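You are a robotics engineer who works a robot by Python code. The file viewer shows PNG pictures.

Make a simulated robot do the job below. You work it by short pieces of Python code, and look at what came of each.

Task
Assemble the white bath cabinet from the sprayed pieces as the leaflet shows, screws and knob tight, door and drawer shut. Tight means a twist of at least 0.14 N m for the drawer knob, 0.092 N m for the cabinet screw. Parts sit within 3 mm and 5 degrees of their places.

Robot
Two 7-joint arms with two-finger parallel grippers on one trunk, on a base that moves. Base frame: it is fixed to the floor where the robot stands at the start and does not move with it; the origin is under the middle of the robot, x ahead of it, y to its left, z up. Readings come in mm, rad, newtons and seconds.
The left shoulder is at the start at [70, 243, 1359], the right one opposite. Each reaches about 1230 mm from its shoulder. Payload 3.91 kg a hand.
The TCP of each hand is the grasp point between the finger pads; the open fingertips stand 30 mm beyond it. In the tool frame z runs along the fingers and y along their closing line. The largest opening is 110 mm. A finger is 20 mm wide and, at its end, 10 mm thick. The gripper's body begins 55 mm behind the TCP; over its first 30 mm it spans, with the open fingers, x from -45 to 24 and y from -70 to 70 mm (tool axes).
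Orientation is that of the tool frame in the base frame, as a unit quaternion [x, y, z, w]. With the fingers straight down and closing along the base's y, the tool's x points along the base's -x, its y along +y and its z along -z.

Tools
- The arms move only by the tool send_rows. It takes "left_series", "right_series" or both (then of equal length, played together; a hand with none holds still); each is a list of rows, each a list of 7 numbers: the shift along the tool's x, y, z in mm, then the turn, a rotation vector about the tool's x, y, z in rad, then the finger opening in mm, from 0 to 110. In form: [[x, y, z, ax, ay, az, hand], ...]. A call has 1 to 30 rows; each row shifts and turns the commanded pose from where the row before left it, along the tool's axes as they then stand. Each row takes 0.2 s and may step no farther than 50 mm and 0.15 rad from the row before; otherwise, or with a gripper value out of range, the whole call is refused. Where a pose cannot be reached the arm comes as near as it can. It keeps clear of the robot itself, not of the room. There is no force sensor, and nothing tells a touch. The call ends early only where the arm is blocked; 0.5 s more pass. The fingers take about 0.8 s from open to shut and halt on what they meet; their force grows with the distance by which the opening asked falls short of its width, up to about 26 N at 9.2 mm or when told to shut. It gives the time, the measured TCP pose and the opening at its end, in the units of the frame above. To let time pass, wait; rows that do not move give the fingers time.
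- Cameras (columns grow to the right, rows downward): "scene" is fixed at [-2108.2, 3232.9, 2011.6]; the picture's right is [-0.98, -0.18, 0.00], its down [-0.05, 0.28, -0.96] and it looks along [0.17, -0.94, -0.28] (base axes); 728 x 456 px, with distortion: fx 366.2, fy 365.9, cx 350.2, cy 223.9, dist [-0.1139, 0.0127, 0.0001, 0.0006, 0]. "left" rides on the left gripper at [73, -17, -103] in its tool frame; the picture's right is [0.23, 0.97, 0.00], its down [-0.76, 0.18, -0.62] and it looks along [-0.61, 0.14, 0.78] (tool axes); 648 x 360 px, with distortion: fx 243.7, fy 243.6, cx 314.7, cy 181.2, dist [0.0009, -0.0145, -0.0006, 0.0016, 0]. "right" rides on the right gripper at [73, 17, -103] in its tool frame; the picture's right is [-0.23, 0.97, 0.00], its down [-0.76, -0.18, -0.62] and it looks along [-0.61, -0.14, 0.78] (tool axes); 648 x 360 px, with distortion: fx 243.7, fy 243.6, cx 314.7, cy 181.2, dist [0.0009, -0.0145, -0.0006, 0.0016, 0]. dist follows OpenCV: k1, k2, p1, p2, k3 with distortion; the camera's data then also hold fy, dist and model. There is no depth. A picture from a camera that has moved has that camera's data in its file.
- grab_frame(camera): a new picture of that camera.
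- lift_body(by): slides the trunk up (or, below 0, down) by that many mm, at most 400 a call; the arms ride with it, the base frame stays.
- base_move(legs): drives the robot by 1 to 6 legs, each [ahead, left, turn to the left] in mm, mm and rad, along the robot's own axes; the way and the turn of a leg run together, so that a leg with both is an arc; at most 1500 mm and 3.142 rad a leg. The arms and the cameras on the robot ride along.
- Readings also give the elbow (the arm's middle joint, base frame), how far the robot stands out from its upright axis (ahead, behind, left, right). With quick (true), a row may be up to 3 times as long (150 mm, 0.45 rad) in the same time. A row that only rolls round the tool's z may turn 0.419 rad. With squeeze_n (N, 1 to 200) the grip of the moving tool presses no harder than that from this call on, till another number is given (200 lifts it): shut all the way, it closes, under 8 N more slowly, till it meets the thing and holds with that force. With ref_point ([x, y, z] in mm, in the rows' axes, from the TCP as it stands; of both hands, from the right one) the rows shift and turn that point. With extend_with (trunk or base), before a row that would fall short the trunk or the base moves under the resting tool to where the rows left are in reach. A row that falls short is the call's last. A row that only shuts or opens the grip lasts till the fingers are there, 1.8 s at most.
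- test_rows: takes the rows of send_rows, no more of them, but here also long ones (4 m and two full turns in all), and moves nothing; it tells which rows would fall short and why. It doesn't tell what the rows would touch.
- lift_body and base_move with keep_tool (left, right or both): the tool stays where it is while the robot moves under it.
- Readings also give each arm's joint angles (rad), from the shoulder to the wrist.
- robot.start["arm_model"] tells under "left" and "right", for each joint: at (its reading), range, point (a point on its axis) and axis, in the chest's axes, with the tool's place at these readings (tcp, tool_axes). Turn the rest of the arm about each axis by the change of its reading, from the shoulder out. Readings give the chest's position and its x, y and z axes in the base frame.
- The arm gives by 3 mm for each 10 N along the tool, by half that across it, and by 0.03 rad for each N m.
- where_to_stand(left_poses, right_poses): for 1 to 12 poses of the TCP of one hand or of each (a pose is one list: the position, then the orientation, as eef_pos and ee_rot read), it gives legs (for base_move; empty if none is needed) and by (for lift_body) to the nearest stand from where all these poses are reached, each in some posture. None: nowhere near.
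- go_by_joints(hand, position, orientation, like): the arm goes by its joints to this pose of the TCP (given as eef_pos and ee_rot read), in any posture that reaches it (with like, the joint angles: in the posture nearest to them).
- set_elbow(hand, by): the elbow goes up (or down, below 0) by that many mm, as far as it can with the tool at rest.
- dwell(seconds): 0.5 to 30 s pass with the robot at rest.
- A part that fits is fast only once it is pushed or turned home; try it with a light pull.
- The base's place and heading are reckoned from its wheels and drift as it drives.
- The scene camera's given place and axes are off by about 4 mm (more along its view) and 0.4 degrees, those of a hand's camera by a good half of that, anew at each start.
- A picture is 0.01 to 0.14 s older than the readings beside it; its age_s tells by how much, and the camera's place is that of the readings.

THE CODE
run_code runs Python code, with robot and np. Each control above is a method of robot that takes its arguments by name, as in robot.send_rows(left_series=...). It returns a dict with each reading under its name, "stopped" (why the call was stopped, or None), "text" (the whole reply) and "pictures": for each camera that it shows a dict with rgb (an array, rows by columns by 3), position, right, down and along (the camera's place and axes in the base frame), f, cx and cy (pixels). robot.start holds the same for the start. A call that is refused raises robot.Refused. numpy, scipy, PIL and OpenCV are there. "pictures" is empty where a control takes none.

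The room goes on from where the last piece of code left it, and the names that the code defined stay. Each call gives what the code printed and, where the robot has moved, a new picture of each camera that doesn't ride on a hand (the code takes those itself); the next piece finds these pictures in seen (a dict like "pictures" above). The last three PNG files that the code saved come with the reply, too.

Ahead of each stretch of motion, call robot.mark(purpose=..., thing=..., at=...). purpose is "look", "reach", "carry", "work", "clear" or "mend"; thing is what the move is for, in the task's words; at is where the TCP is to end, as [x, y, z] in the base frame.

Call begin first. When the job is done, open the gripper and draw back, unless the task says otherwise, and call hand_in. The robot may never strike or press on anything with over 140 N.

Request:
begin()

```text
The code runs in /workdir/runs/start0.
t: 0.0
left_eef_pos: [668.9, 340.4, 1097.7]
left_ee_rot: [0.0, 1.0, 0.001, 0.0]
left_width: 109.9
left_joint angles: [0.723, 0.925, -0.632, 2.065, 1.22, -1.948, 0.838]
left_elbow: [320.5, 664.1, 1121.2]
right_eef_pos: [798.3, -383.0, 1143.3]
right_ee_rot: [0.0, 1.0, -0.001, 0.0]
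right_width: 109.8
right_joint angles: [2.107, -0.412, 2.363, 1.731, 1.103, 1.002, 2.159]
right_elbow: [517.0, -51.4, 1592.8]
trunk travel left (down, up): [-804.0, 136.0]
robot x, y, heading: [0.4, 0.1, 0.004]
stands out: [866.0, 270.0, 765.0, 454.0]
chest position: [13.4, 5.7, 1356.9]
chest axes: [[1.0, 0.0, -0.0096], [0.0, 1.0, -0.0032], [0.0096, 0.0032, 0.9999]]
at 0 s; pictures: scene
```

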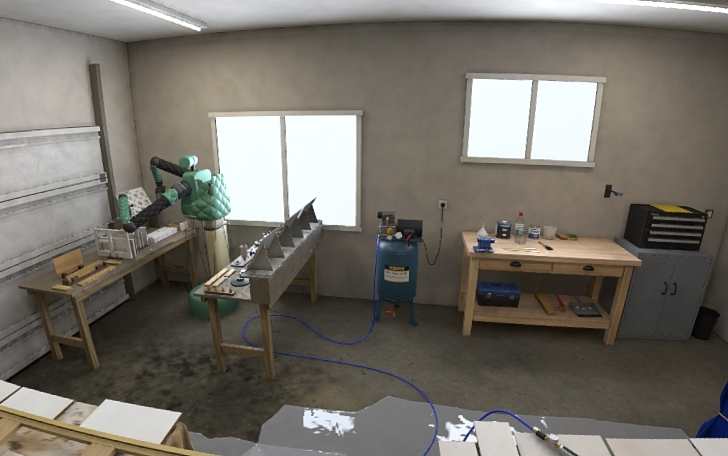

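```python
from PIL import Image
import cv2, json
print(robot.start.keys())
for k,v in robot.start.items():
    if k not in('pictures','text'): print(k,v)
def sv(p,name,s=2):
    im=Image.fromarray(p['rgb']); im=im.resize((im.width*s,im.height*s),Image.LANCZOS); im.save(name)
P={}
for c in ['left','right','scene']:
    r=robot.grab_frame(camera=c); P[c]=r['pictures'][c]
    print({k:v for k,v in P[c].items() if k!='rgb'})
sv(P['left'],'l.png');sv(P['right'],'r.png')
im=Image.fromarray(P['scene']['rgb']).crop((0,130,340,390)).resize((1360,1040),Image.LANCZOS); im.save('s.png')
```

```text
dict_keys(['stopped', 'text', 't', 'left_eef_pos', 'left_ee_rot', 'left_width', 'left_joint angles', 'left_elbow', 'right_eef_pos', 'right_ee_rot', 'right_width', 'right_joint angles', 'right_elbow', 'trunk travel left (down, up)', 'robot x, y, heading', 'stands out', 'chest position', 'chest axes', 'pictures', 'arm_model'])
stopped None
t 0.0
left_eef_pos [668.9, 340.4, 1097.7]
left_ee_rot [0.0, 1.0, 0.001, 0.0]
left_width 109.9
left_joint angles [0.723, 0.925, -0.632, 2.065, 1.22, -1.948, 0.838]
left_elbow [320.5, 664.1, 1121.2]
right_eef_pos [798.3, -383.0, 1143.3]
right_ee_rot [0.0, 1.0, -0.001, 0.0]
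right_width 109.8
right_joint angles [2.107, -0.412, 2.363, 1.731, 1.103, 1.002, 2.159]
right_elbow [517.0, -51.4, 1592.8]
trunk travel left (down, up) [-804.0, 136.0]
robot x, y, heading [0.4, 0.1, 0.004]
stands out [866.0, 270.0, 765.0, 454.0]
chest position [13.4, 5.7, 1356.9]
chest axes [[1.0, 0.0, -0.0096], [0.0, 1.0, -0.0032], [0.0096, 0.0032, 0.9999]]
arm_model {'left': {'at': [0.72187, 0.9259, -0.63163, 2.06542, 1.21929, -1.94779, 0.83741], 'range': [[-1.15192, 2.96706], [-0.40143, 2.56563], [-2.56563, 2.56563], [0.03491, 2.51327], [-2.86234, 2.86234], [-2.00713, 2.00713], [-3.00197, 3.00197]], 'point': [[57.0, 151.5, 1.8], [57.0, 238.2, 2.1], [122.1, 368.1, -70.1], [308.1, 657.9, -231.6], [435.7, 567.1, -182.8], [644.6, 331.9, -55.4], [645.6, 332.2, -110.4]], 'axis': [[0.0, -1.0, -0.0032], [0.7443, -0.0021, 0.6679], [-0.4015, -0.8006, 0.4448], [-0.0087, -0.4823, -0.8759], [-0.6155, 0.6929, -0.3754], [-0.7428, -0.6692, -0.0173], [-0.0181, -0.0057, 0.9998]], 'slides': [False, False, False, False, False, False, False], 'tcp': [648.1, 333.0, -245.4], 'tool_axes': [[-0.9998, 0.0002, -0.0181], [0.0001, 1.0, 0.0057], [0.0181, 0.0057, -0.9998]]}, 'right': {'at': [2.10714, -0.41242, 2.3623, 1.73049, 1.10322, 1.00182, 2.15932], 'range': [[-1.15192, 2.96706], [-0.40143, 2.56563], [-2.56563, 2.56563], [0.03491, 2.51327], [-2.86234, 2.86234], [-2.00713, 2.00713], [-3.00197, 3.00197]], 'point': [[57.0, -160.2, 0.8], [57.0, -246.8, 0.5], [184.0, -182.0, 77.9], [503.1, -54.7, 241.3], [611.7, -155.3, 170.7], [773.9, -392.1, -10.5], [774.9, -391.9, -65.5]], 'axis': [[0.0, -1.0, -0.0032], [0.5192, 0.0027, -0.8546], [0.783, 0.3994, 0.477], [0.1211, 0.6542, -0.7466], [0.4778, -0.6977, -0.5338], [0.8313, 0.5556, 0.018], [0.0182, 0.0051, -0.9998]], 'slides': [False, False, False, False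, False, False, False], 'tcp': [777.4, -391.2, -200.4], 'tool_axes': [[-0.9998, -0.0005, -0.0182], [-0.0006, 1.0, 0.0051], [0.0182, 0.0051, -0.9998]]}}
{'position': array([ 595.7,  321.8, 1200.3]), 'right': array([-0.2285,  0.9736, -0.001 ]), 'down': array([0.7616, 0.1794, 0.6228]), 'along': array([ 0.6065,  0.1416, -0.7824]), 'f': 243.7, 'cx': 314.7, 'cy': 181.2, 'fy': 243.6, 'dist': array([ 0.0009, -0.0145, -0.0006,  0.0016,  0.    ]), 'model': 'radial', 'age_s': 0.042}
{'position': array([ 725.1, -367.1, 1248.5]), 'right': array([ 2.257e-01,  9.742e-01, -9.000e-04]), 'down': array([ 0.7629, -0.1762,  0.622 ]), 'along': array([ 0.6057, -0.1411, -0.7831]), 'f': 243.7, 'cx': 314.7, 'cy': 181.2, 'fy': 243.6, 'dist': array([ 0.0009, -0.0145, -0.0006,  0.0016,  0.    ]), 'model': 'radial', 'age_s': 0.04}
{'position': array([-2108.2,  3232.9,  2011.6]), 'right': array([-0.9843, -0.1767,  0.    ]), 'down': array([-0.0503,  0.2803, -0.9586]), 'along': array([ 0.1693, -0.9435, -0.2848]), 'f': 366.2, 'cx': 350.2, 'cy': 223.9, 'fy': 365.9, 'dist': array([-1.139e-01,  1.270e-02,  1.000e-04,  6.000e-04,  0.000e+00]), 'model': 'radial', 'age_s': 0.085}
at 0 s; pictures: l.png, r.png, s.png
```

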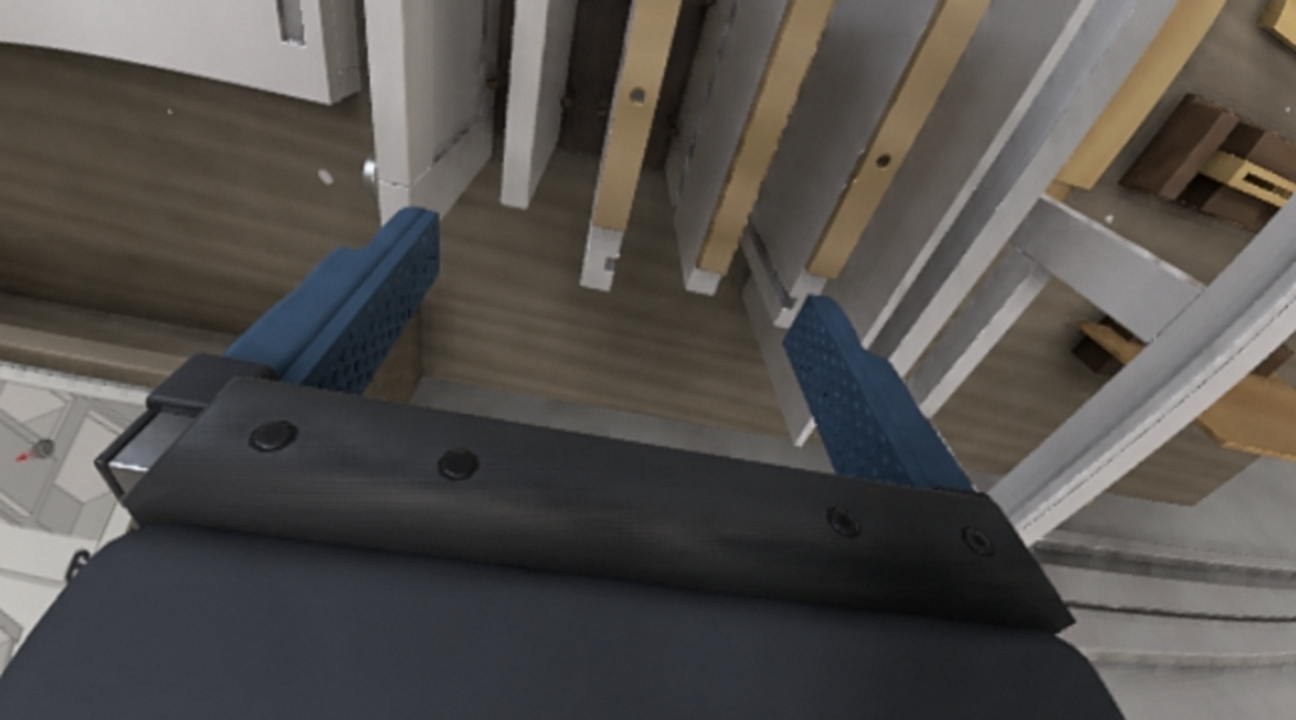

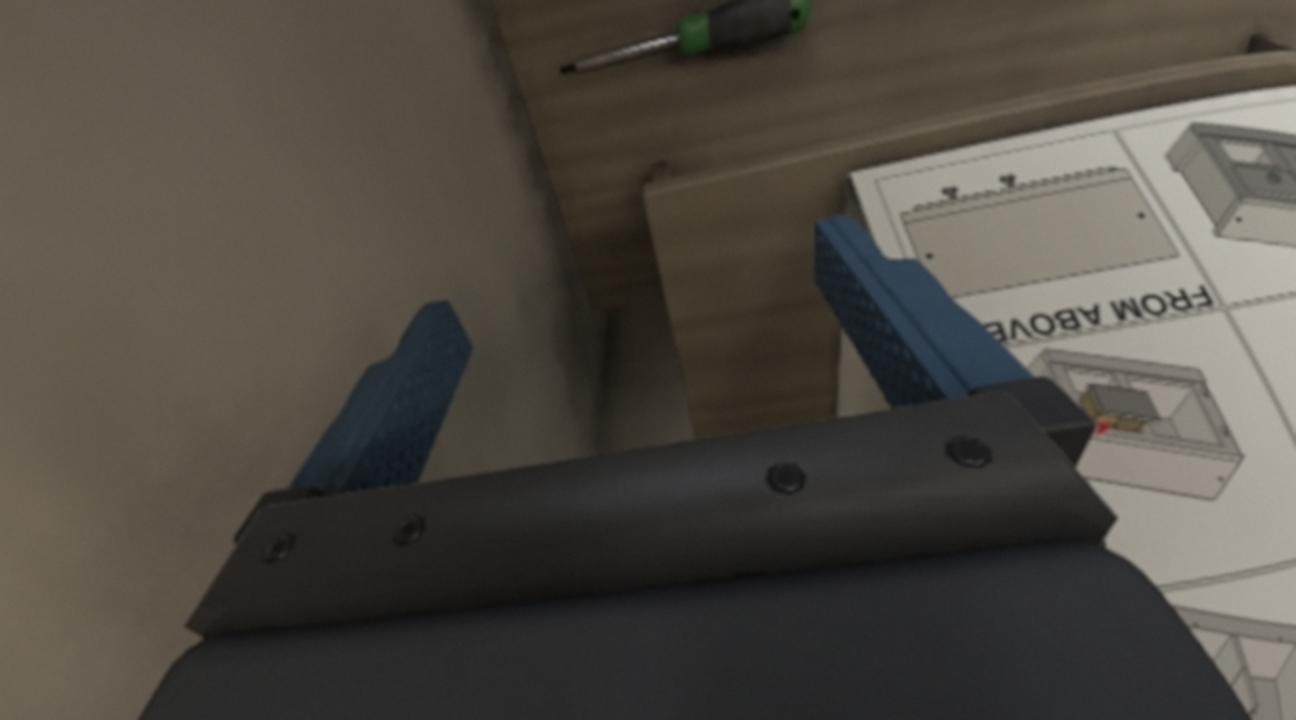

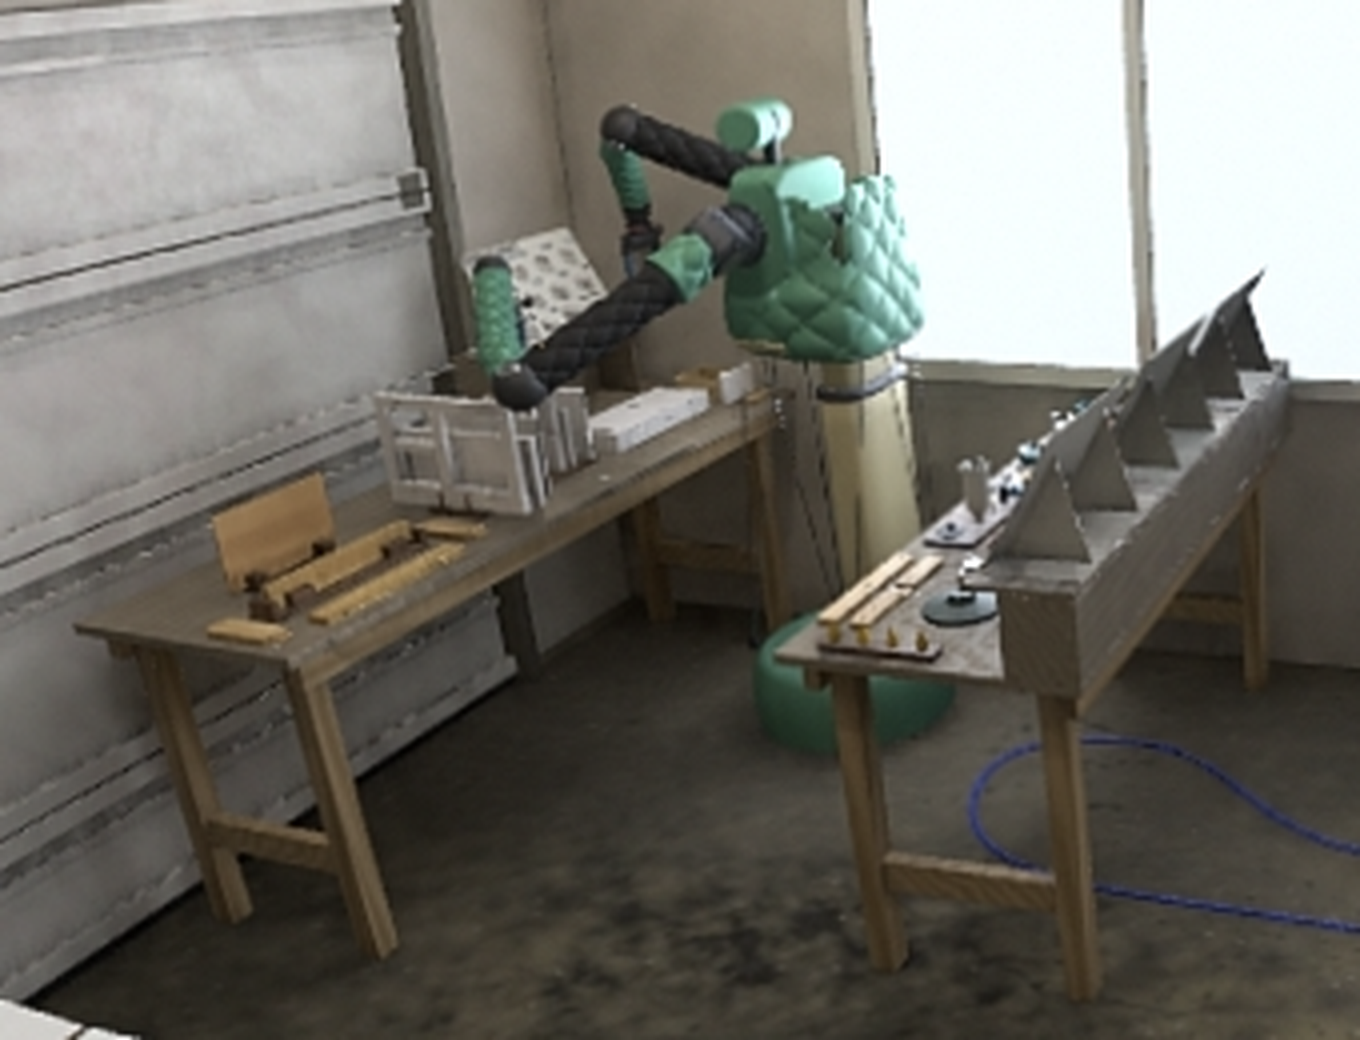

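```python
from scipy.spatial.transform import Rotation as Rot, Slerp
import pickle, os
np.set_printoptions(precision=3,suppress=True,linewidth=150)
def Kd(p):
    return np.array([[p['f'],0,p['cx']],[0,p['fy'],p['cy']],[0,0,1.]]),np.array(p['dist'],float)
def camR(p): 
    M=np.array([p['right'],p['down'],p['along']]).T
    U,_,V=np.linalg.svd(M); return U@V
def ray(p,u,v):
    K,d=Kd(p); x=cv2.undistortPointsIter(np.array([[[u,v]]],float),K,d,None,None,(3,100,1e-9))[0,0]
    r=camR(p)@np.array([x[0],x[1],1.]); return r/np.linalg.norm(r)
def onz(p,u,v,z):
    r=ray(p,u,v); o=np.array(p['position']); return o+r*(z-o[2])/r[2]
def onplane(p,u,v,ax,val):
    r=ray(p,u,v); o=np.array(p['position']); return o+r*(val-o[ax])/r[ax]
def proj(p,X):
    X=np.atleast_2d(np.array(X,float)); K,d=Kd(p)
    Xc=(X-np.array(p['position']))@camR(p)
    return cv2.projectPoints(Xc,np.zeros(3),np.zeros(3),K,d)[0][:,0,:]
def tri(obs):
    A=np.zeros((3,3));b=np.zeros(3)
    for p,u,v in obs:
        r=ray(p,u,v);M=np.eye(3)-np.outer(r,r);A+=M;b+=M@np.array(p['position'])
    X=np.linalg.solve(A,b)
    return X,[np.round(proj(p,X)[0]-[u,v],1) for p,u,v in obs]
S=P['scene']
# table corners in scene
for nm,(u,v) in dict(far_left=(75/4,130+627/4),near_left=(290/4,130+663/4),near_right=(795/4,130+392/4),legfoot=(382/4,130+955/4),legfoot2=(235/4,130+920/4),).items():
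    print(nm,[onz(S,u-.4,v-.4,z) for z in (0,750,800,850)])
print(onz(P['right'],300,150,800),onz(P['right'],370,15,800))
print(robot.start['text'])
print([m for m in dir(robot) if not m.startswith('_')])
```

```text
far_left [array([2880.131,  181.993,    0.   ]), array([1020.294, 1319.486,  750.   ]), array([ 896.305, 1395.319,  800.   ]), array([ 772.316, 1471.151,  850.   ])]
near_left [array([1889.255,  183.388,    0.   ]), array([ 398.854, 1320.361,  750.   ]), array([ 299.494, 1396.159,  800.   ]), array([ 200.133, 1471.957,  850.   ])]
near_right [array([ 1889.669, -2677.704,     0.   ]), array([ 399.113, -474.009,  750.   ]), array([ 299.743, -327.096,  800.   ]), array([ 200.372, -180.183,  850.   ])]
legfoot [array([ 474.002, 1240.209,   -0.   ]), array([-488.74 , 1983.159,  750.   ]), array([-552.922, 2032.689,  800.   ]), array([-617.105, 2082.219,  850.   ])]
legfoot2 [array([ 911.073, 1240.684,    0.   ]), array([-214.625, 1983.457,  750.   ]), array([-289.672, 2032.975,  800.   ]), array([-364.718, 2082.493,  850.   ])]
[ 982.151 -459.289  800.   ] [ 775.433 -292.868  800.   ]
t: 0.0
left_eef_pos: [668.9, 340.4, 1097.7]
left_ee_rot: [0.0, 1.0, 0.001, 0.0]
left_width: 109.9
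left_joint angles: [0.723, 0.925, -0.632, 2.065, 1.22, -1.948, 0.838]
left_elbow: [320.5, 664.1, 1121.2]
right_eef_pos: [798.3, -383.0, 1143.3]
right_ee_rot: [0.0, 1.0, -0.001, 0.0]
right_width: 109.8
right_joint angles: [2.107, -0.412, 2.363, 1.731, 1.103, 1.002, 2.159]
right_elbow: [517.0, -51.4, 1592.8]
trunk travel left (down, up): [-804.0, 136.0]
robot x, y, heading: [0.4, 0.1, 0.004]
stands out: [866.0, 270.0, 765.0, 454.0]
chest position: [13.4, 5.7, 1356.9]
chest axes: [[1.0, 0.0, -0.0096], [0.0, 1.0, -0.0032], [0.0096, 0.0032, 0.9999]]
['Refused', 'start']
at 0 s; pictures: none, as the robot has not moved
```

```python
print(tri([(P['right'],425,86),(S,607/4-.4,130+297/4-.4)]))
for uv in [(465,255),(567,227),(607,297),(505,360)]:
    print(uv,[onplane(S,uv[0]/4-.4,130+uv[1]/4-.4,0,x) for x in (850,900,950,1000)])
im=Image.fromarray(P['scene']['rgb']).crop((40,170,210,300)).resize((1360,1040),Image.BICUBIC); im.save('s.png')
```

```text
(array([ 827.159, -280.327, 1060.86 ]), [array([23.5, 28. ]), array([2.5, 0.9])])
(465, 255) [array([ 850.   ,  234.545, 1303.797]), array([ 900.   ,  183.866, 1291.834]), array([ 950.   ,  133.187, 1279.87 ]), array([1000.   ,   82.509, 1267.907])]
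(567, 227) [array([ 850.   , -147.131, 1302.417]), array([ 900.   , -204.261, 1290.431]), array([ 950.   , -261.391, 1278.444]), array([1000.   , -318.521, 1266.457])]
(607, 297) [array([ 850.   , -267.253, 1074.305]), array([ 900.   , -326.413, 1058.463]), array([ 950.   , -385.573, 1042.62 ]), array([1000.   , -444.733, 1026.778])]
(505, 360) [array([ 850.   ,  158.527, 1004.875]), array([900.   , 106.563, 987.859]), array([950.   ,  54.6  , 970.843]), array([1000.   ,    2.636,  953.827])]
at 0 s; pictures: s.png
```

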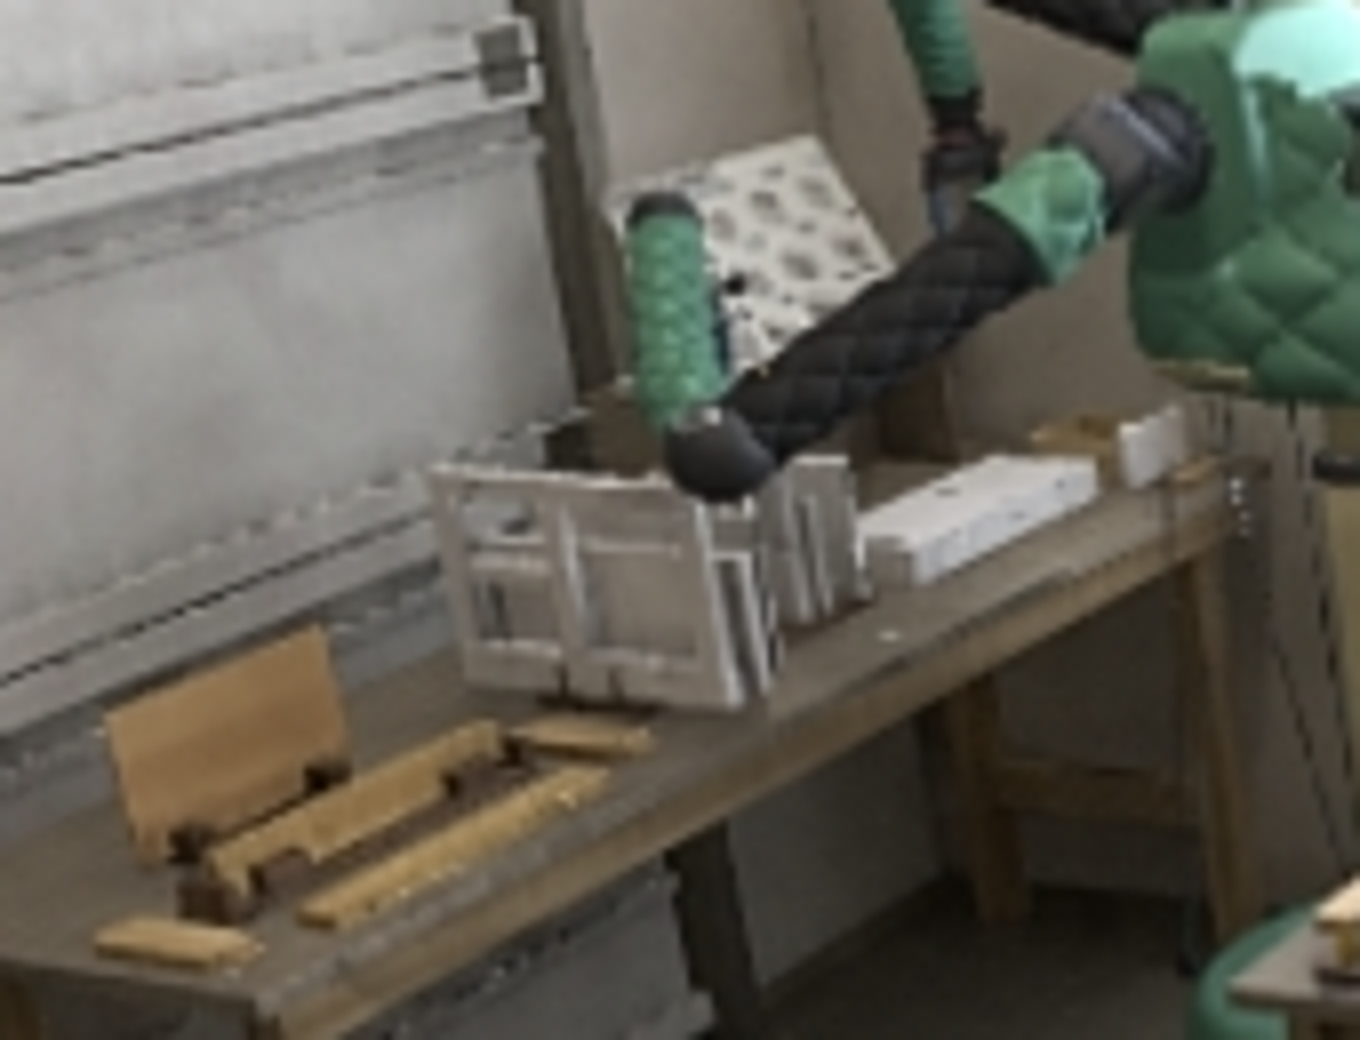

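```python
src=r'''
import numpy as np, pickle
from scipy.spatial.transform import Rotation as Rot, Slerp
R0=np.array([[-1.,0,0],[0,1,0],[0,0,-1]])
def Rx(d): return Rot.from_euler('x',d,degrees=True).as_matrix()
def Ry(d): return Rot.from_euler('y',d,degrees=True).as_matrix()
def Rz(d): return Rot.from_euler('z',d,degrees=True).as_matrix()
def ori(yaw=0,pitch=0,roll=0):
    # fingers down, pitched 'pitch' deg toward camera-view direction, yaw about base z
    return Rz(yaw)@Ry(-pitch)@Rx(roll)@R0
def q2R(q): return Rot.from_quat(q).as_matrix()
def R2q(R): return Rot.from_matrix(R).as_quat().tolist()
def rv(Ra,Rb): return Rot.from_matrix(Ra.T@Rb).as_rotvec()
def dense(start,wps,blend):
    pts=[start]+wps; P=[];Q=[];W=[]
    def lerp(a,b,t): return (a[0]+(b[0]-a[0])*t, a[1]@Rot.from_rotvec(rv(a[1],b[1])*t).as_matrix(), a[2]+(b[2]-a[2])*t)
    def L(a,b): return max(np.linalg.norm(b[0]-a[0]),np.linalg.norm(rv(a[1],b[1]))*333,1e-6)
    out=[pts[0]];cur=pts[0]
    for i in range(1,len(pts)):
        if i<len(pts)-1:
            bl=blend[i-1] if hasattr(blend,'__len__') else blend
            la,lb=L(pts[i-1],pts[i]),L(pts[i],pts[i+1]); r=min(bl,la/2,lb/2)
            a=lerp(pts[i-1],pts[i],1-r/la); b=lerp(pts[i],pts[i+1],r/lb)
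            for t in np.linspace(0,1,30)[1:]: out.append(lerp(cur,a,t))
            for t in np.linspace(0,1,20)[1:]: out.append(lerp(lerp(a,pts[i],t),lerp(pts[i],b,t),t))
            cur=b
        else:
            for t in np.linspace(0,1,30)[1:]: out.append(lerp(cur,pts[i],t))
    s=np.r_[0,np.cumsum([L(out[i],out[i+1]) for i in range(len(out)-1)])]
    def at(x):
        i=int(np.clip(np.searchsorted(s,x)-1,0,len(out)-2)); return lerp(out[i],out[i+1],float(np.clip((x-s[i])/(s[i+1]-s[i]),0,1)))
    return at,s[-1]
def profile(S,v,vend,n=None):
    # step lengths with ease in/out
    for m in range(1,400):
        if n is not None: m=n
        k=np.arange(m); st=np.minimum(np.minimum(v,v*0.4*(k+1)),vend*1.7**np.minimum(m-1-k,20))
        if st.sum()>=S or n is not None: break
    return np.cumsum(st)*S/st.sum()
def mkrows(start,poses):
    rows=[];c=start
    for p in poses:
        rows.append([*(c[1].T@(p[0]-c[0])).tolist(),*rv(c[1],p[1]).tolist(),float(np.clip(p[2],0,110))]);c=p
    return rows
'''
open('h.py','w').write(src); exec(src)
ST=robot.start
CMD={h:(np.array(ST[h+'_eef_pos']),q2R(ST[h+'_ee_rot']),110.) for h in('left','right')}
LAST=ST; PICS={}
def meas(h,r=None):
    r=r or LAST; return np.array(r[h+'_eef_pos']),q2R(r[h+'_ee_rot']),r[h+'_width']
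def rep(hs=('left','right')):
    for h in hs:
        p,R,w=meas(h); print(h,'pos',p,'err',np.round(p-CMD[h][0],1),'rot err deg',np.round(np.degrees(Rot.from_matrix(R@CMD[h][1].T).as_rotvec()),2),'w',w,'j',LAST[h+'_joint angles'],'elb',LAST[h+'_elbow'])
    print('t',LAST['t'],'stopped',LAST['stopped'],'trunk',LAST['trunk travel left (down, up)'],'base',LAST['robot x, y, heading'])
def norm_wps(h,wps):
    c=CMD[h];o=[]
    for w in wps:
        w=list(w)+[None]*(3-len(w))
        c=(np.array(w[0],float) if w[0] is not None else c[0], w[1] if w[1] is not None else c[1], float(w[2]) if w[2] is not None else c[2]); o.append(c)
    return o
def plan(paths,v=45,vend=15,blend=60):
    D={h:dense(CMD[h],norm_wps(h,w),blend) for h,w in paths.items()}
    n=max(len(profile(D[h][1],v,vend)) for h in D)
    return {h:[D[h][0](x) for x in profile(D[h][1],v,vend,n)] for h in D}
def play(poses,**kw):
    global LAST
    n=len(next(iter(poses.values())))
    for i in range(0,n,30):
        a={h+'_series':mkrows(CMD[h],p[i:i+30]) for h,p in poses.items()}
        LAST=robot.send_rows(**a,**kw)
        for h,p in poses.items(): CMD[h]=p[i:i+30][-1]
        if LAST['stopped'] or 'short' in LAST['text']:
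            print('!!',LAST['text']); return False
    return True
def go(left=None,right=None,v=45,vend=15,blend=60,quiet=False,**kw):
    paths={h:w for h,w in (('left',left),('right',right)) if w}
    ok=play(plan(paths,v,vend,blend),**kw)
    if not quiet: rep(paths.keys())
    return ok
def test(left=None,right=None):
    a={h+'_series':mkrows(CMD[h],norm_wps(h,w)) for h,w in (('left',left),('right',right)) if w}
    r=robot.test_rows(**a); print(r['text']); return r
def grip(h,w,**kw):
    c=CMD[h]; ok=play({h:[(c[0],c[1],float(w))]},**kw); rep([h]); return ok
def snap(c,name,s=2,save=True):
    global LAST
    r=robot.grab_frame(camera=c); p=r['pictures'][c]; PICS[name]=p
    if c!='scene' and c+'_eef_pos' in r: p['tool']=meas(c,r)
    p['cam']=c; p['base']=r.get('robot x, y, heading')
    pickle.dump(p,open('pic_'+name+'.pkl','wb'))
    if save: show(name,s=s)
    return p
def show(name,s=2,box=None,pts=None,lines=None,out=None,gain=None,grid=False):
    # hand pictures are shown turned by 180 deg; box and all coordinates are in the turned picture
    p=PICS[name]; a=p['rgb']; hand=p['cam']!='scene'
    if hand: a=a[::-1,::-1]
    H,W=a.shape[:2]; box=box or (0,0,W,H)
    a=np.ascontiguousarray(a[box[1]:box[3],box[0]:box[2]])
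    if gain is None: gain=min(2.5,245/max(np.percentile(a,99.5),1))
    a=np.clip(a*float(gain),0,255).astype(np.uint8)
    a=cv2.resize(a,None,fx=s,fy=s,interpolation=cv2.INTER_CUBIC)
    def tp(X):
        uv=proj(p,X)
        if hand: uv=np.array([W-1,H-1])-uv
        return (uv-np.array(box[:2])+.5)*s-.5
    if grid:
        st=grid
        for u in range((box[0]//st+1)*st,box[2],st):
            x=int((u-box[0]+.5)*s); cv2.line(a,(x,0),(x,8),(255,255,0),1); cv2.putText(a,str(u),(x-12,20),0,.4,(255,255,0),1)
        for v in range((box[1]//st+1)*st,box[3],st):
            y=int((v-box[1]+.5)*s); cv2.line(a,(0,y),(8,y),(255,255,0),1); cv2.putText(a,str(v),(10,y+4),0,.4,(255,255,0),1)
    if pts is not None:
        for q in tp(pts): cv2.circle(a,tuple(np.round(q*16).astype(int).tolist()),40,(255,0,0),1,cv2.LINE_AA,4)
    if lines is not None:
        for l in lines:
            X=np.linspace(l[0],l[1],16); z=(X-p['position'])@p['along']; Xc=(X-p['position'])@camR(p)
            m=(z>10)&(np.hypot(Xc[:,0],Xc[:,1])<1.7*z)
            if m.sum()>1: cv2.polylines(a,[np.round(tp(X[m])*16).astype(np.int32)],False,l[2] if len(l)>2 else (255,0,0),1,cv2.LINE_AA,4)
    Image.fromarray(a).save(out or name+'.png')
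def U(name,u,v,s=2,o=(0,0)):
    # pixel of the shown (turned, scaled) picture -> obs
    p=PICS[name]; H,W=p['rgb'].shape[:2]; u=(u+.5)/s-.5+o[0]; v=(v+.5)/s-.5+o[1]
    if p['cam']!='scene': u,v=W-1-u,H-1-v
    return (p,u,v)
CAMP={'left':np.array([73,-17,-103.]),'right':np.array([73,17,-103.])}
def tcp_for_cam(h,c,R): return np.array(c,float)-R@CAMP[h]
snap('left','L0',save=False);snap('right','R0',save=False);snap('scene','S0',save=False)
print(PICS['L0'].keys())
R=ori(8,32); p=tcp_for_cam('right',[660,-150,1340],R); print(p)
test(right=[(p,R)])
```

```text
dict_keys(['position', 'right', 'down', 'along', 'f', 'cx', 'cy', 'fy', 'dist', 'model', 'age_s', 'rgb', 'cam', 'base'])
[ 777.721 -150.622 1291.335]
right hand would fall short: row 1 (row 1: the arm would meet the robot's body; short by 240.0 mm and 0.489 rad; another posture of the arm reaches the last pose; with extend_with the robot looks for a place from which the rows are in reach)
at 0 s; pictures: scene
```

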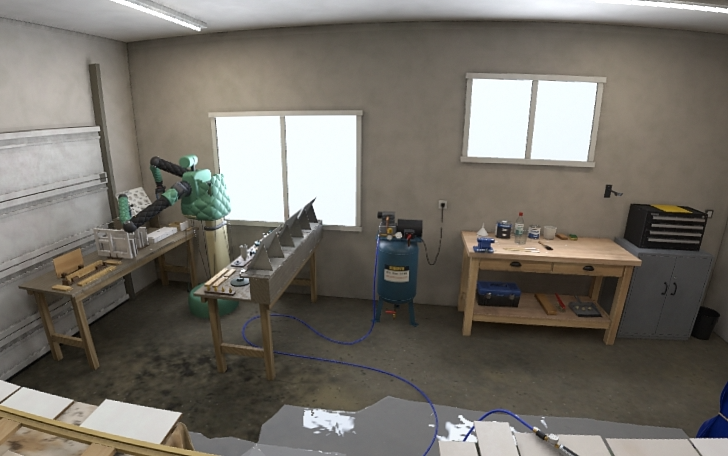

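```python
for uv in [(1340/4,130+665/4),(1280/4,130+660/4),(640/4,130+598/4),(440,309),(540/4,130+660/4),(50/4,130+990/4),(1085/4,130+998/4),(888/4,130+968/4),(1255/4,130+688/4)]:
    print(uv,onz(S,uv[0]-.4,uv[1]-.4,0))
for uv in [(775,655),(1000,680),(1085,595),(960,585)]:
    print(uv,onz(S,uv[0]/4-.4,130+uv[1]/4-.4,760))
AM=ST['arm_model']
def fk(h,q,chest=None,full=False):
    m=AM[h]; R=np.eye(3); t=np.zeros(3); pts=[];axs=[]
    for i in range(7):
        a=np.array(m['axis'][i]);a/=np.linalg.norm(a);p=np.array(m['point'][i])
        pts.append(R@p+t); axs.append(R@a)
        Ri=Rot.from_rotvec(a*(q[i]-m['at'][i])).as_matrix()
        t=R@(p-Ri@p)+t; R=R@Ri
    p=R@np.array(m['tcp'])+t; Rt=R@np.array(m['tool_axes']).T
    c=np.array(LAST['chest position']) if chest is None else np.array(chest); C=np.array(LAST['chest axes']).T
    if full: return C@p+c,C@Rt,np.array(pts)@C.T+c,np.array(axs)@C.T
    return C@p+c,C@Rt
for h in AM: print(fk(h,ST[h+'_joint angles'],full=True))
from scipy.optimize import least_squares
def ik(h,p,R,q0,chest=None,wq=0.02):
    rg=np.array(AM[h]['range']); q0=np.clip(q0,rg[:,0]+.02,rg[:,1]-.02)
    def f(q):
        a,B=fk(h,q,chest); return np.r_[(a-p)/100,rv(B,R)*3,wq*(q-q0)]
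    s=least_squares(f,q0,bounds=(rg[:,0]+.01,rg[:,1]-.01)); return s.x,np.linalg.norm(s.fun[:6])*100
def iks(h,p,R,n=40,chest=None):
    rg=np.array(AM[h]['range']);out=[];rng=np.random.default_rng(0)
    for i in range(n):
        q,e=ik(h,p,R,rng.uniform(rg[:,0],rg[:,1]),chest,wq=.002)
        if e<2:
            mg=np.min(np.minimum(q-rg[:,0],rg[:,1]-q)); out.append((mg,q,fk(h,q,chest,True)[2][3]))
    out.sort(key=lambda x:-x[0]); return out
for mg,q,e in iks('right',p,R,60)[:25]: print(round(mg,2),q,e.round())
```

```text
(335.0, 296.25) [-1253.134  -502.874     0.   ]
(320.0, 295.0) [-1073.418  -501.154     0.   ]
(160.0, 279.5) [1097.624 -489.511    0.   ]
(440, 309) [-2446.805  -404.977     0.   ]
(135.0, 295.0) [1113.63   -32.503    0.   ]
(12.5, 377.5) [1105.436 1565.755    0.   ]
(271.25, 379.5) [-1058.217   993.747     0.   ]
(222.0, 372.0) [-622.004  996.074    0.   ]
(313.75, 302.0) [-1047.036  -323.584     0.   ]
(775, 655) [-535.514 1080.153  760.   ]
(1000, 680) [-992.674 1080.888  760.   ]
(1085, 595) [-1007.688   713.227   760.   ]
(960, 585) [-736.032  718.726  760.   ]
(array([ 659.423,  337.403, 1104.606]), array([[-1.   ,  0.   ,  0.009],
       [ 0.   ,  1.   ,  0.002],
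       [-0.009,  0.002, -1.   ]]), array([[  70.417,  157.206, 1357.668],
       [  70.42 ,  243.907, 1357.69 ],
       [ 134.987,  373.488, 1284.442],
       [ 319.794,  662.544, 1120.247],
       [ 447.796,  571.874, 1168.235],
       [ 657.747,  337.065, 1294.625],
       [ 658.219,  337.144, 1239.62 ]]), array([[-0.   , -1.   ,  0.   ],
       [ 0.75 ,  0.   ,  0.662],
       [-0.398, -0.799,  0.451],
       [-0.017, -0.486, -0.874],
       [-0.619,  0.692, -0.372],
       [-0.743, -0.669, -0.007],
       [-0.009, -0.002,  1.   ]]))
(array([ 788.459, -386.075, 1149.786]), array([[-1.   , -0.001,  0.008],
       [-0.001,  1.   ,  0.003],
       [-0.008,  0.003, -1.   ]]), array([[  70.408, -154.497, 1357.665],
       [  70.405, -241.098, 1357.643],
       [ 198.182, -176.113, 1433.604],
       [ 518.922,  -48.423, 1593.48 ],
       [ 626.749, -149.235, 1522.002],
       [ 786.973, -386.532, 1339.705],
       [ 787.39 , -386.46 , 1284.7  ]]), array([[-0.   , -1.   ,  0.   ],
       [ 0.511, -0.   , -0.86 ],
       [ 0.788,  0.401,  0.468],
       [ 0.114,  0.652, -0.749],
       [ 0.472, -0.699, -0.537],
       [ 0.832,  0.555,  0.008],
       [ 0.008,  0.003, -1.   ]]))
0.5 [ 1.62   0.822 -1.442  2.013  1.186 -1.427  1.064] [ 465. -612. 1382.]
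0.5 [ 1.826  0.822 -1.693  2.013  1.259 -1.286  1.116] [ 454. -612. 1453.]
0.5 [ 2.008  0.792 -1.917  2.013  1.322 -1.153  1.157] [ 443. -601. 1517.]
0.5 [ 2.086  0.769 -2.016  2.013  1.351 -1.089  1.174] [ 437. -593. 1547.]
0.5 [ 2.108  0.761 -2.043  2.014 -1.783  1.071 -1.963] [ 435. -590. 1555.]
0.5 [ 2.078  0.772 -2.006  2.014 -1.794  1.096 -1.97 ] [ 437. -594. 1544.]
0.42 [ 1.391  0.778 -1.159  2.014 -2.05   1.589 -2.152] [ 476. -596. 1299.]
0.37 [ 2.227  0.706 -2.198  2.013  1.408 -0.961  1.203] [ 425. -569. 1603.]
0.31 [ 1.248  0.72  -0.976  2.014 -2.126  1.701 -2.216] [ 482. -574. 1242.]
0.27 [ 2.297  0.664 -2.291  2.014 -1.7    0.888 -1.925] [ 418. -552. 1634.]
0.25 [ 1.179  0.68  -0.884  2.013  0.969 -1.761  0.886] [ 485. -559. 1212.]
0.23 [ 1.158  0.666 -0.855  2.013  0.954 -1.779  0.872] [ 486. -553. 1202.]
0.14 [ 2.394  0.584 -2.428  2.013  1.497 -0.768  1.233] [ 407. -519. 1679.]
0.12 [-0.892  2.448  0.914  2.014 -1.723  0.939 -1.934] [ 423. -564. 1613.]
0.12 [ 1.044  0.572 -0.695  2.013  0.851 -1.891  0.781] [ 489. -514. 1147.]
0.05 [ 0.982  0.502 -0.6    2.014 -2.367  1.96  -2.429] [ 490. -483. 1114.]
0.01 [ 2.477  0.49  -2.556  2.014 -1.58   0.642 -1.901] [ 395. -478. 1722.]
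0.01 [ 0.951  0.458 -0.549  2.013  0.726 -1.997  0.668] [ 491. -463. 1097.]
0.01 [ 0.951  0.458 -0.549  2.013  0.726 -1.997  0.668] [ 491. -463. 1097.]
0.01 [-0.75   2.556  0.716  2.014  1.496 -0.771  1.232] [ 407. -520. 1678.]
0.01 [-1.142  2.348  1.234  2.014  1.319 -1.159  1.155] [ 443. -602. 1514.]
0.01 [-0.749  2.556  0.716  2.014 -1.646  0.771 -1.909] [ 407. -520. 1678.]
0.01 [-0.75   2.556  0.716  2.014  1.496 -0.771  1.232] [ 407. -520. 1678.]
0.01 [-1.142  2.348  1.234  2.014  1.319 -1.159  1.155] [ 443. -602. 1514.]
0.01 [-0.749  2.556  0.716  2.014 -1.646  0.771 -1.909] [ 407. -520. 1678.]
at 0 s; pictures: none, as the robot has not moved
```

```python
def s8(u,v): return (S,40+(u+.5)/8-.5,170+(v+.5)/8-.5)
for uv in [(470,680),(735,708),(915,585),(1097,497),(1130,487),(955,462),(770,695)]:
    print(uv,onz(*s8(*uv),765))
for uv in [(430,468),(697,485)]: print(uv,[onplane(*s8(*uv),1,y) for y in (550,600,650)])
q0=np.array(ST['right_joint angles']);q1=np.array([1.62,0.822,-1.442,2.013,1.186,-1.427,1.064])
for t in np.linspace(0,1,6):
    a=fk('right',q0+(q1-q0)*t,full=True); print(a[0].round(),a[2][3].round())
```

```text
(470, 680) [871.48  573.997 765.   ]
(735, 708) [461.202 578.71  765.   ]
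(915, 585) [540.656 149.535 765.   ]
(1097, 497) [ 532.583 -238.365  765.   ]
(1130, 487) [ 513.325 -290.242  765.   ]
(955, 462) [ 862.171 -351.607  765.   ]
(770, 695) [448.809 533.259 765.   ]
(430, 468) [array([ 892.918,  550.   , 1027.824]), array([ 836.987,  600.   , 1046.158]), array([ 781.057,  650.   , 1064.492])]
(697, 485) [array([ 485.083,  550.   , 1030.081]), array([ 436.753,  600.   , 1048.373]), array([ 388.424,  650.   , 1066.666])]
[ 788. -386. 1150.] [ 519.  -48. 1593.]
[ 569. -849. 1475.] [ 559. -189. 1586.]
[ 237. -804. 1915.] [ 568. -313. 1561.]
[ 268. -348. 2126.] [ 557. -418. 1517.]
[ 619.  -29. 1851.] [ 528. -516. 1454.]
[ 778. -151. 1291.] [ 465. -612. 1382.]
at 0 s; pictures: none, as the robot has not moved
```

```python
def resync(hs=('left','right')):
    for h in hs: m=meas(h); CMD[h]=(m[0],m[1],CMD[h][2])
robot.mark(purpose='look',thing='leaflet and cabinet pieces',at=[648,-60,1263])
LAST=robot.lift_body(by=120); print(LAST['text'])
snap('left','L1',save=False);snap('right','R1',save=False)
LAST=robot.base_move(legs=[[-150,320,0]]); print(LAST['text']); resync()
snap('left','L2');snap('right','R2'); show('L1')
```

```text
t: 2.0
left_eef_pos: [669.5, 339.4, 1217.1]
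left_ee_rot: [0.0, 1.0, 0.0, 0.0]
left_width: 109.9
left_joint angles: [0.723, 0.927, -0.634, 2.065, 1.222, -1.946, 0.838]
left_elbow: [318.5, 663.2, 1240.8]
right_eef_pos: [800.3, -383.7, 1263.6]
right_ee_rot: [0.0, 1.0, -0.001, 0.0]
right_width: 109.8
right_joint angles: [2.108, -0.412, 2.365, 1.731, 1.1, 1.0, 2.162]
right_elbow: [515.0, -52.0, 1715.4]
trunk travel left (down, up): [-924.0, 16.0]
robot x, y, heading: [0.4, 0.1, 0.004]
stands out: [867.0, 270.0, 766.0, 453.0]
chest position: [14.7, 3.9, 1476.5]
chest axes: [[1.0, 0.0, -0.0097], [0.0, 1.0, -0.003], [0.0097, 0.003, 0.9999]]
t: 5.3
left_eef_pos: [521.5, 659.0, 1217.6]
left_ee_rot: [0.001, 1.0, -0.002, -0.001]
left_width: 109.9
left_joint angles: [0.723, 0.929, -0.632, 2.066, 1.223, -1.946, 0.84]
left_elbow: [173.4, 981.3, 1243.7]
right_eef_pos: [650.2, -64.7, 1264.3]
right_ee_rot: [0.001, 1.0, -0.002, 0.0]
right_width: 109.8
right_joint angles: [2.11, -0.414, 2.365, 1.735, 1.1, 1.0, 2.161]
right_elbow: [370.8, 270.8, 1714.5]
trunk travel left (down, up): [-923.0, 17.0]
robot x, y, heading: [-148.3, 322.2, -0.005]
stands out: [865.0, 270.0, 767.0, 452.0]
chest position: [-134.7, 324.2, 1476.6]
chest axes: [[1.0, -0.003, -0.0091], [0.003, 1.0, -0.0039], [0.0091, 0.0039, 1.0]]
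at 5 s; pictures: scene, L2.png, R2.png, L1.png
```

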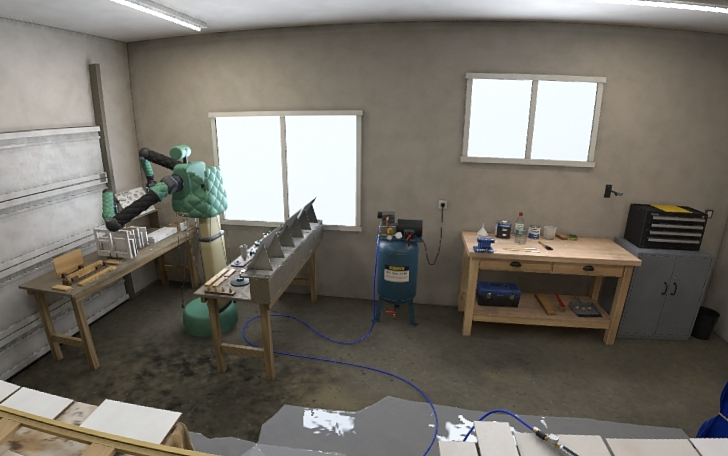

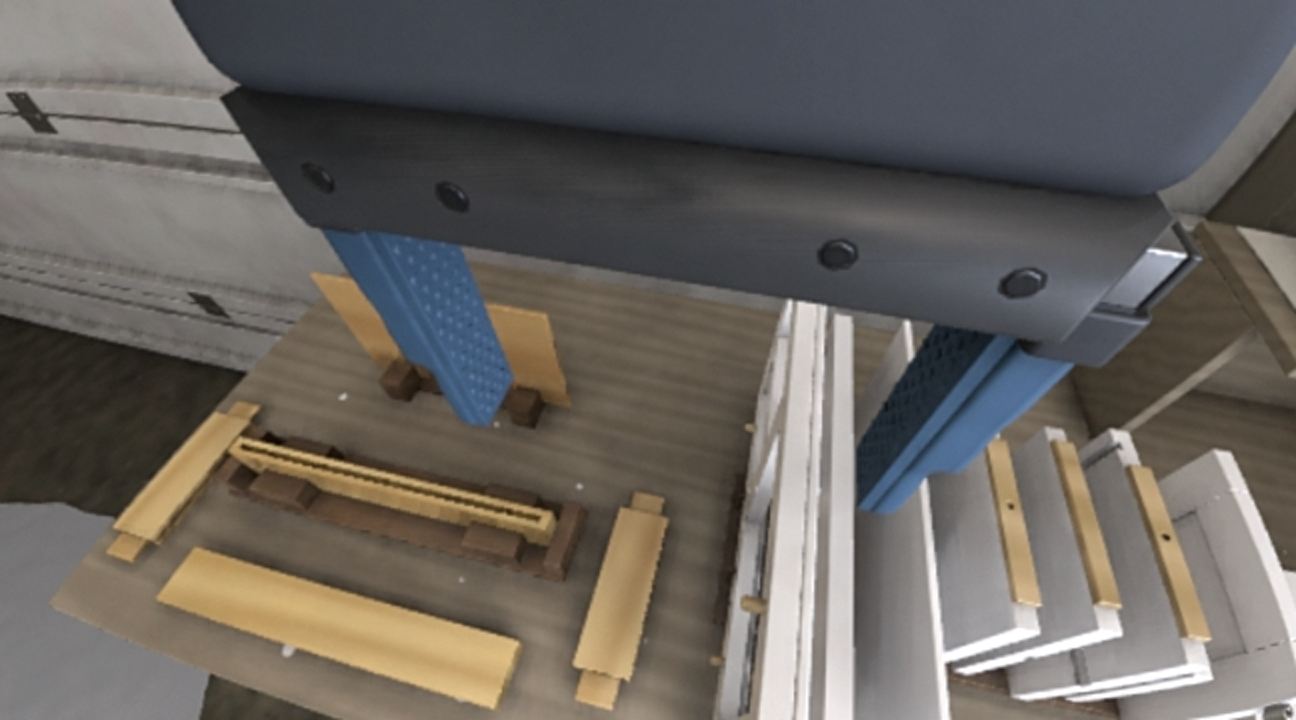

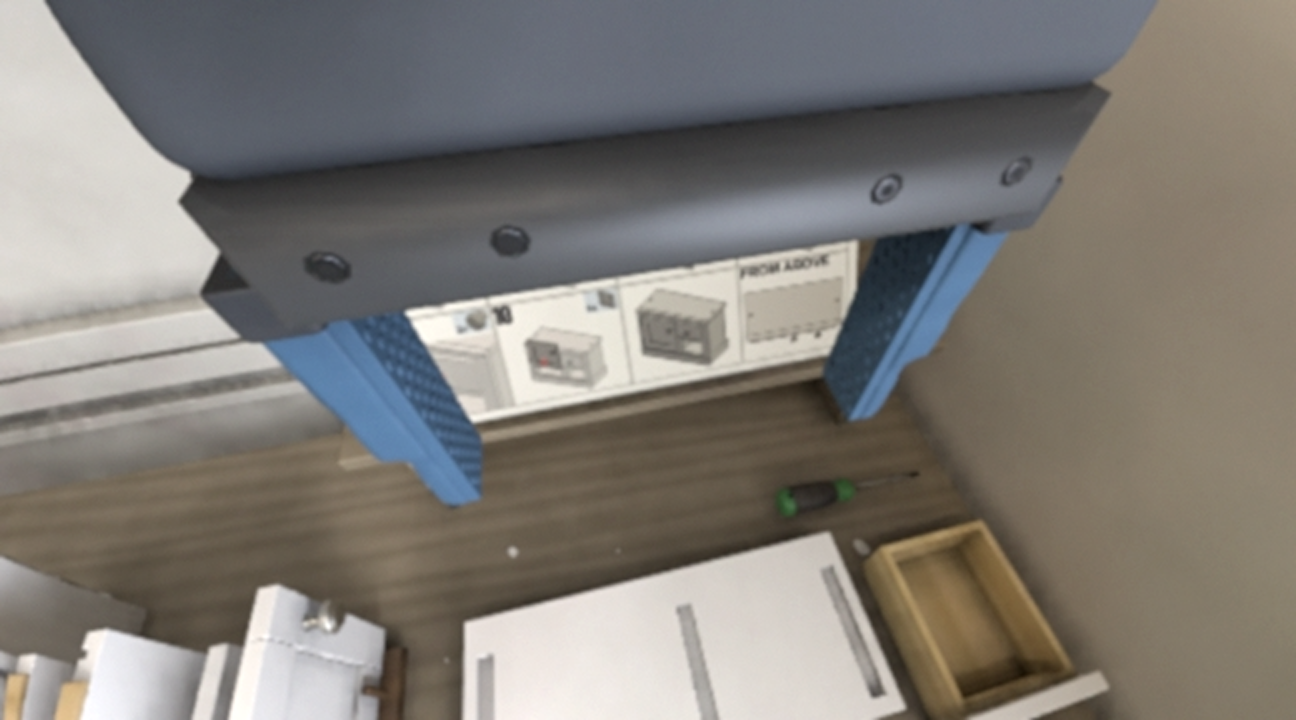

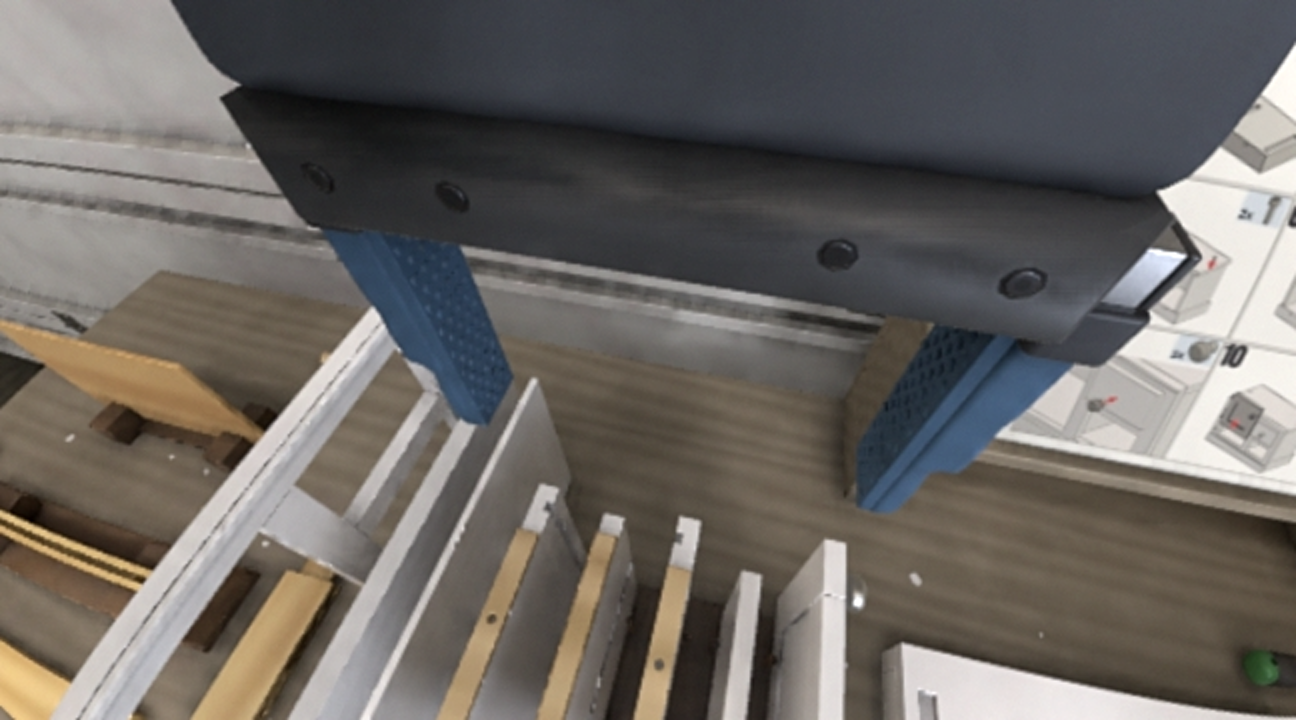

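```python
def raw(n,u,v): return (PICS[n],(u+.5)/2-.5,(v+.5)/2-.5)
print(tri([raw('R0',1141,215),U('R2',750,314)]))
print(tri([raw('R0',929,256),U('R2',835,298)]))
print(tri([raw('R0',563,69),U('R2',917,474)]))
print(tri([U('L1',1236,423),U('R2',543,362)]))
print(tri([U('L1',1233,355),U('R2',503,314)]))
snap('scene','S2',save=False);show('S2',s=8,box=(70,140,230,270));show('R1')
```

```text
(array([ 841.741, -185.538, 1062.047]), [array([-0. , -0.1]), array([0. , 0.1])])
(array([ 842.943, -266.271, 1061.37 ]), [array([0.2, 0.5]), array([-0.1, -0.2])])
(array([ 771.679, -437.762,  766.867]), [array([-0.3, -0.4]), array([0.3, 0.2])])
(array([ 835.401,   -6.763, 1052.584]), [array([-0.2,  1.1]), array([-0.2, -0.9])])
(array([ 859.41 ,   15.068, 1089.188]), [array([-0.4,  1.5]), array([-0.3, -1.2])])
at 5 s; pictures: S2.png, R1.png
```

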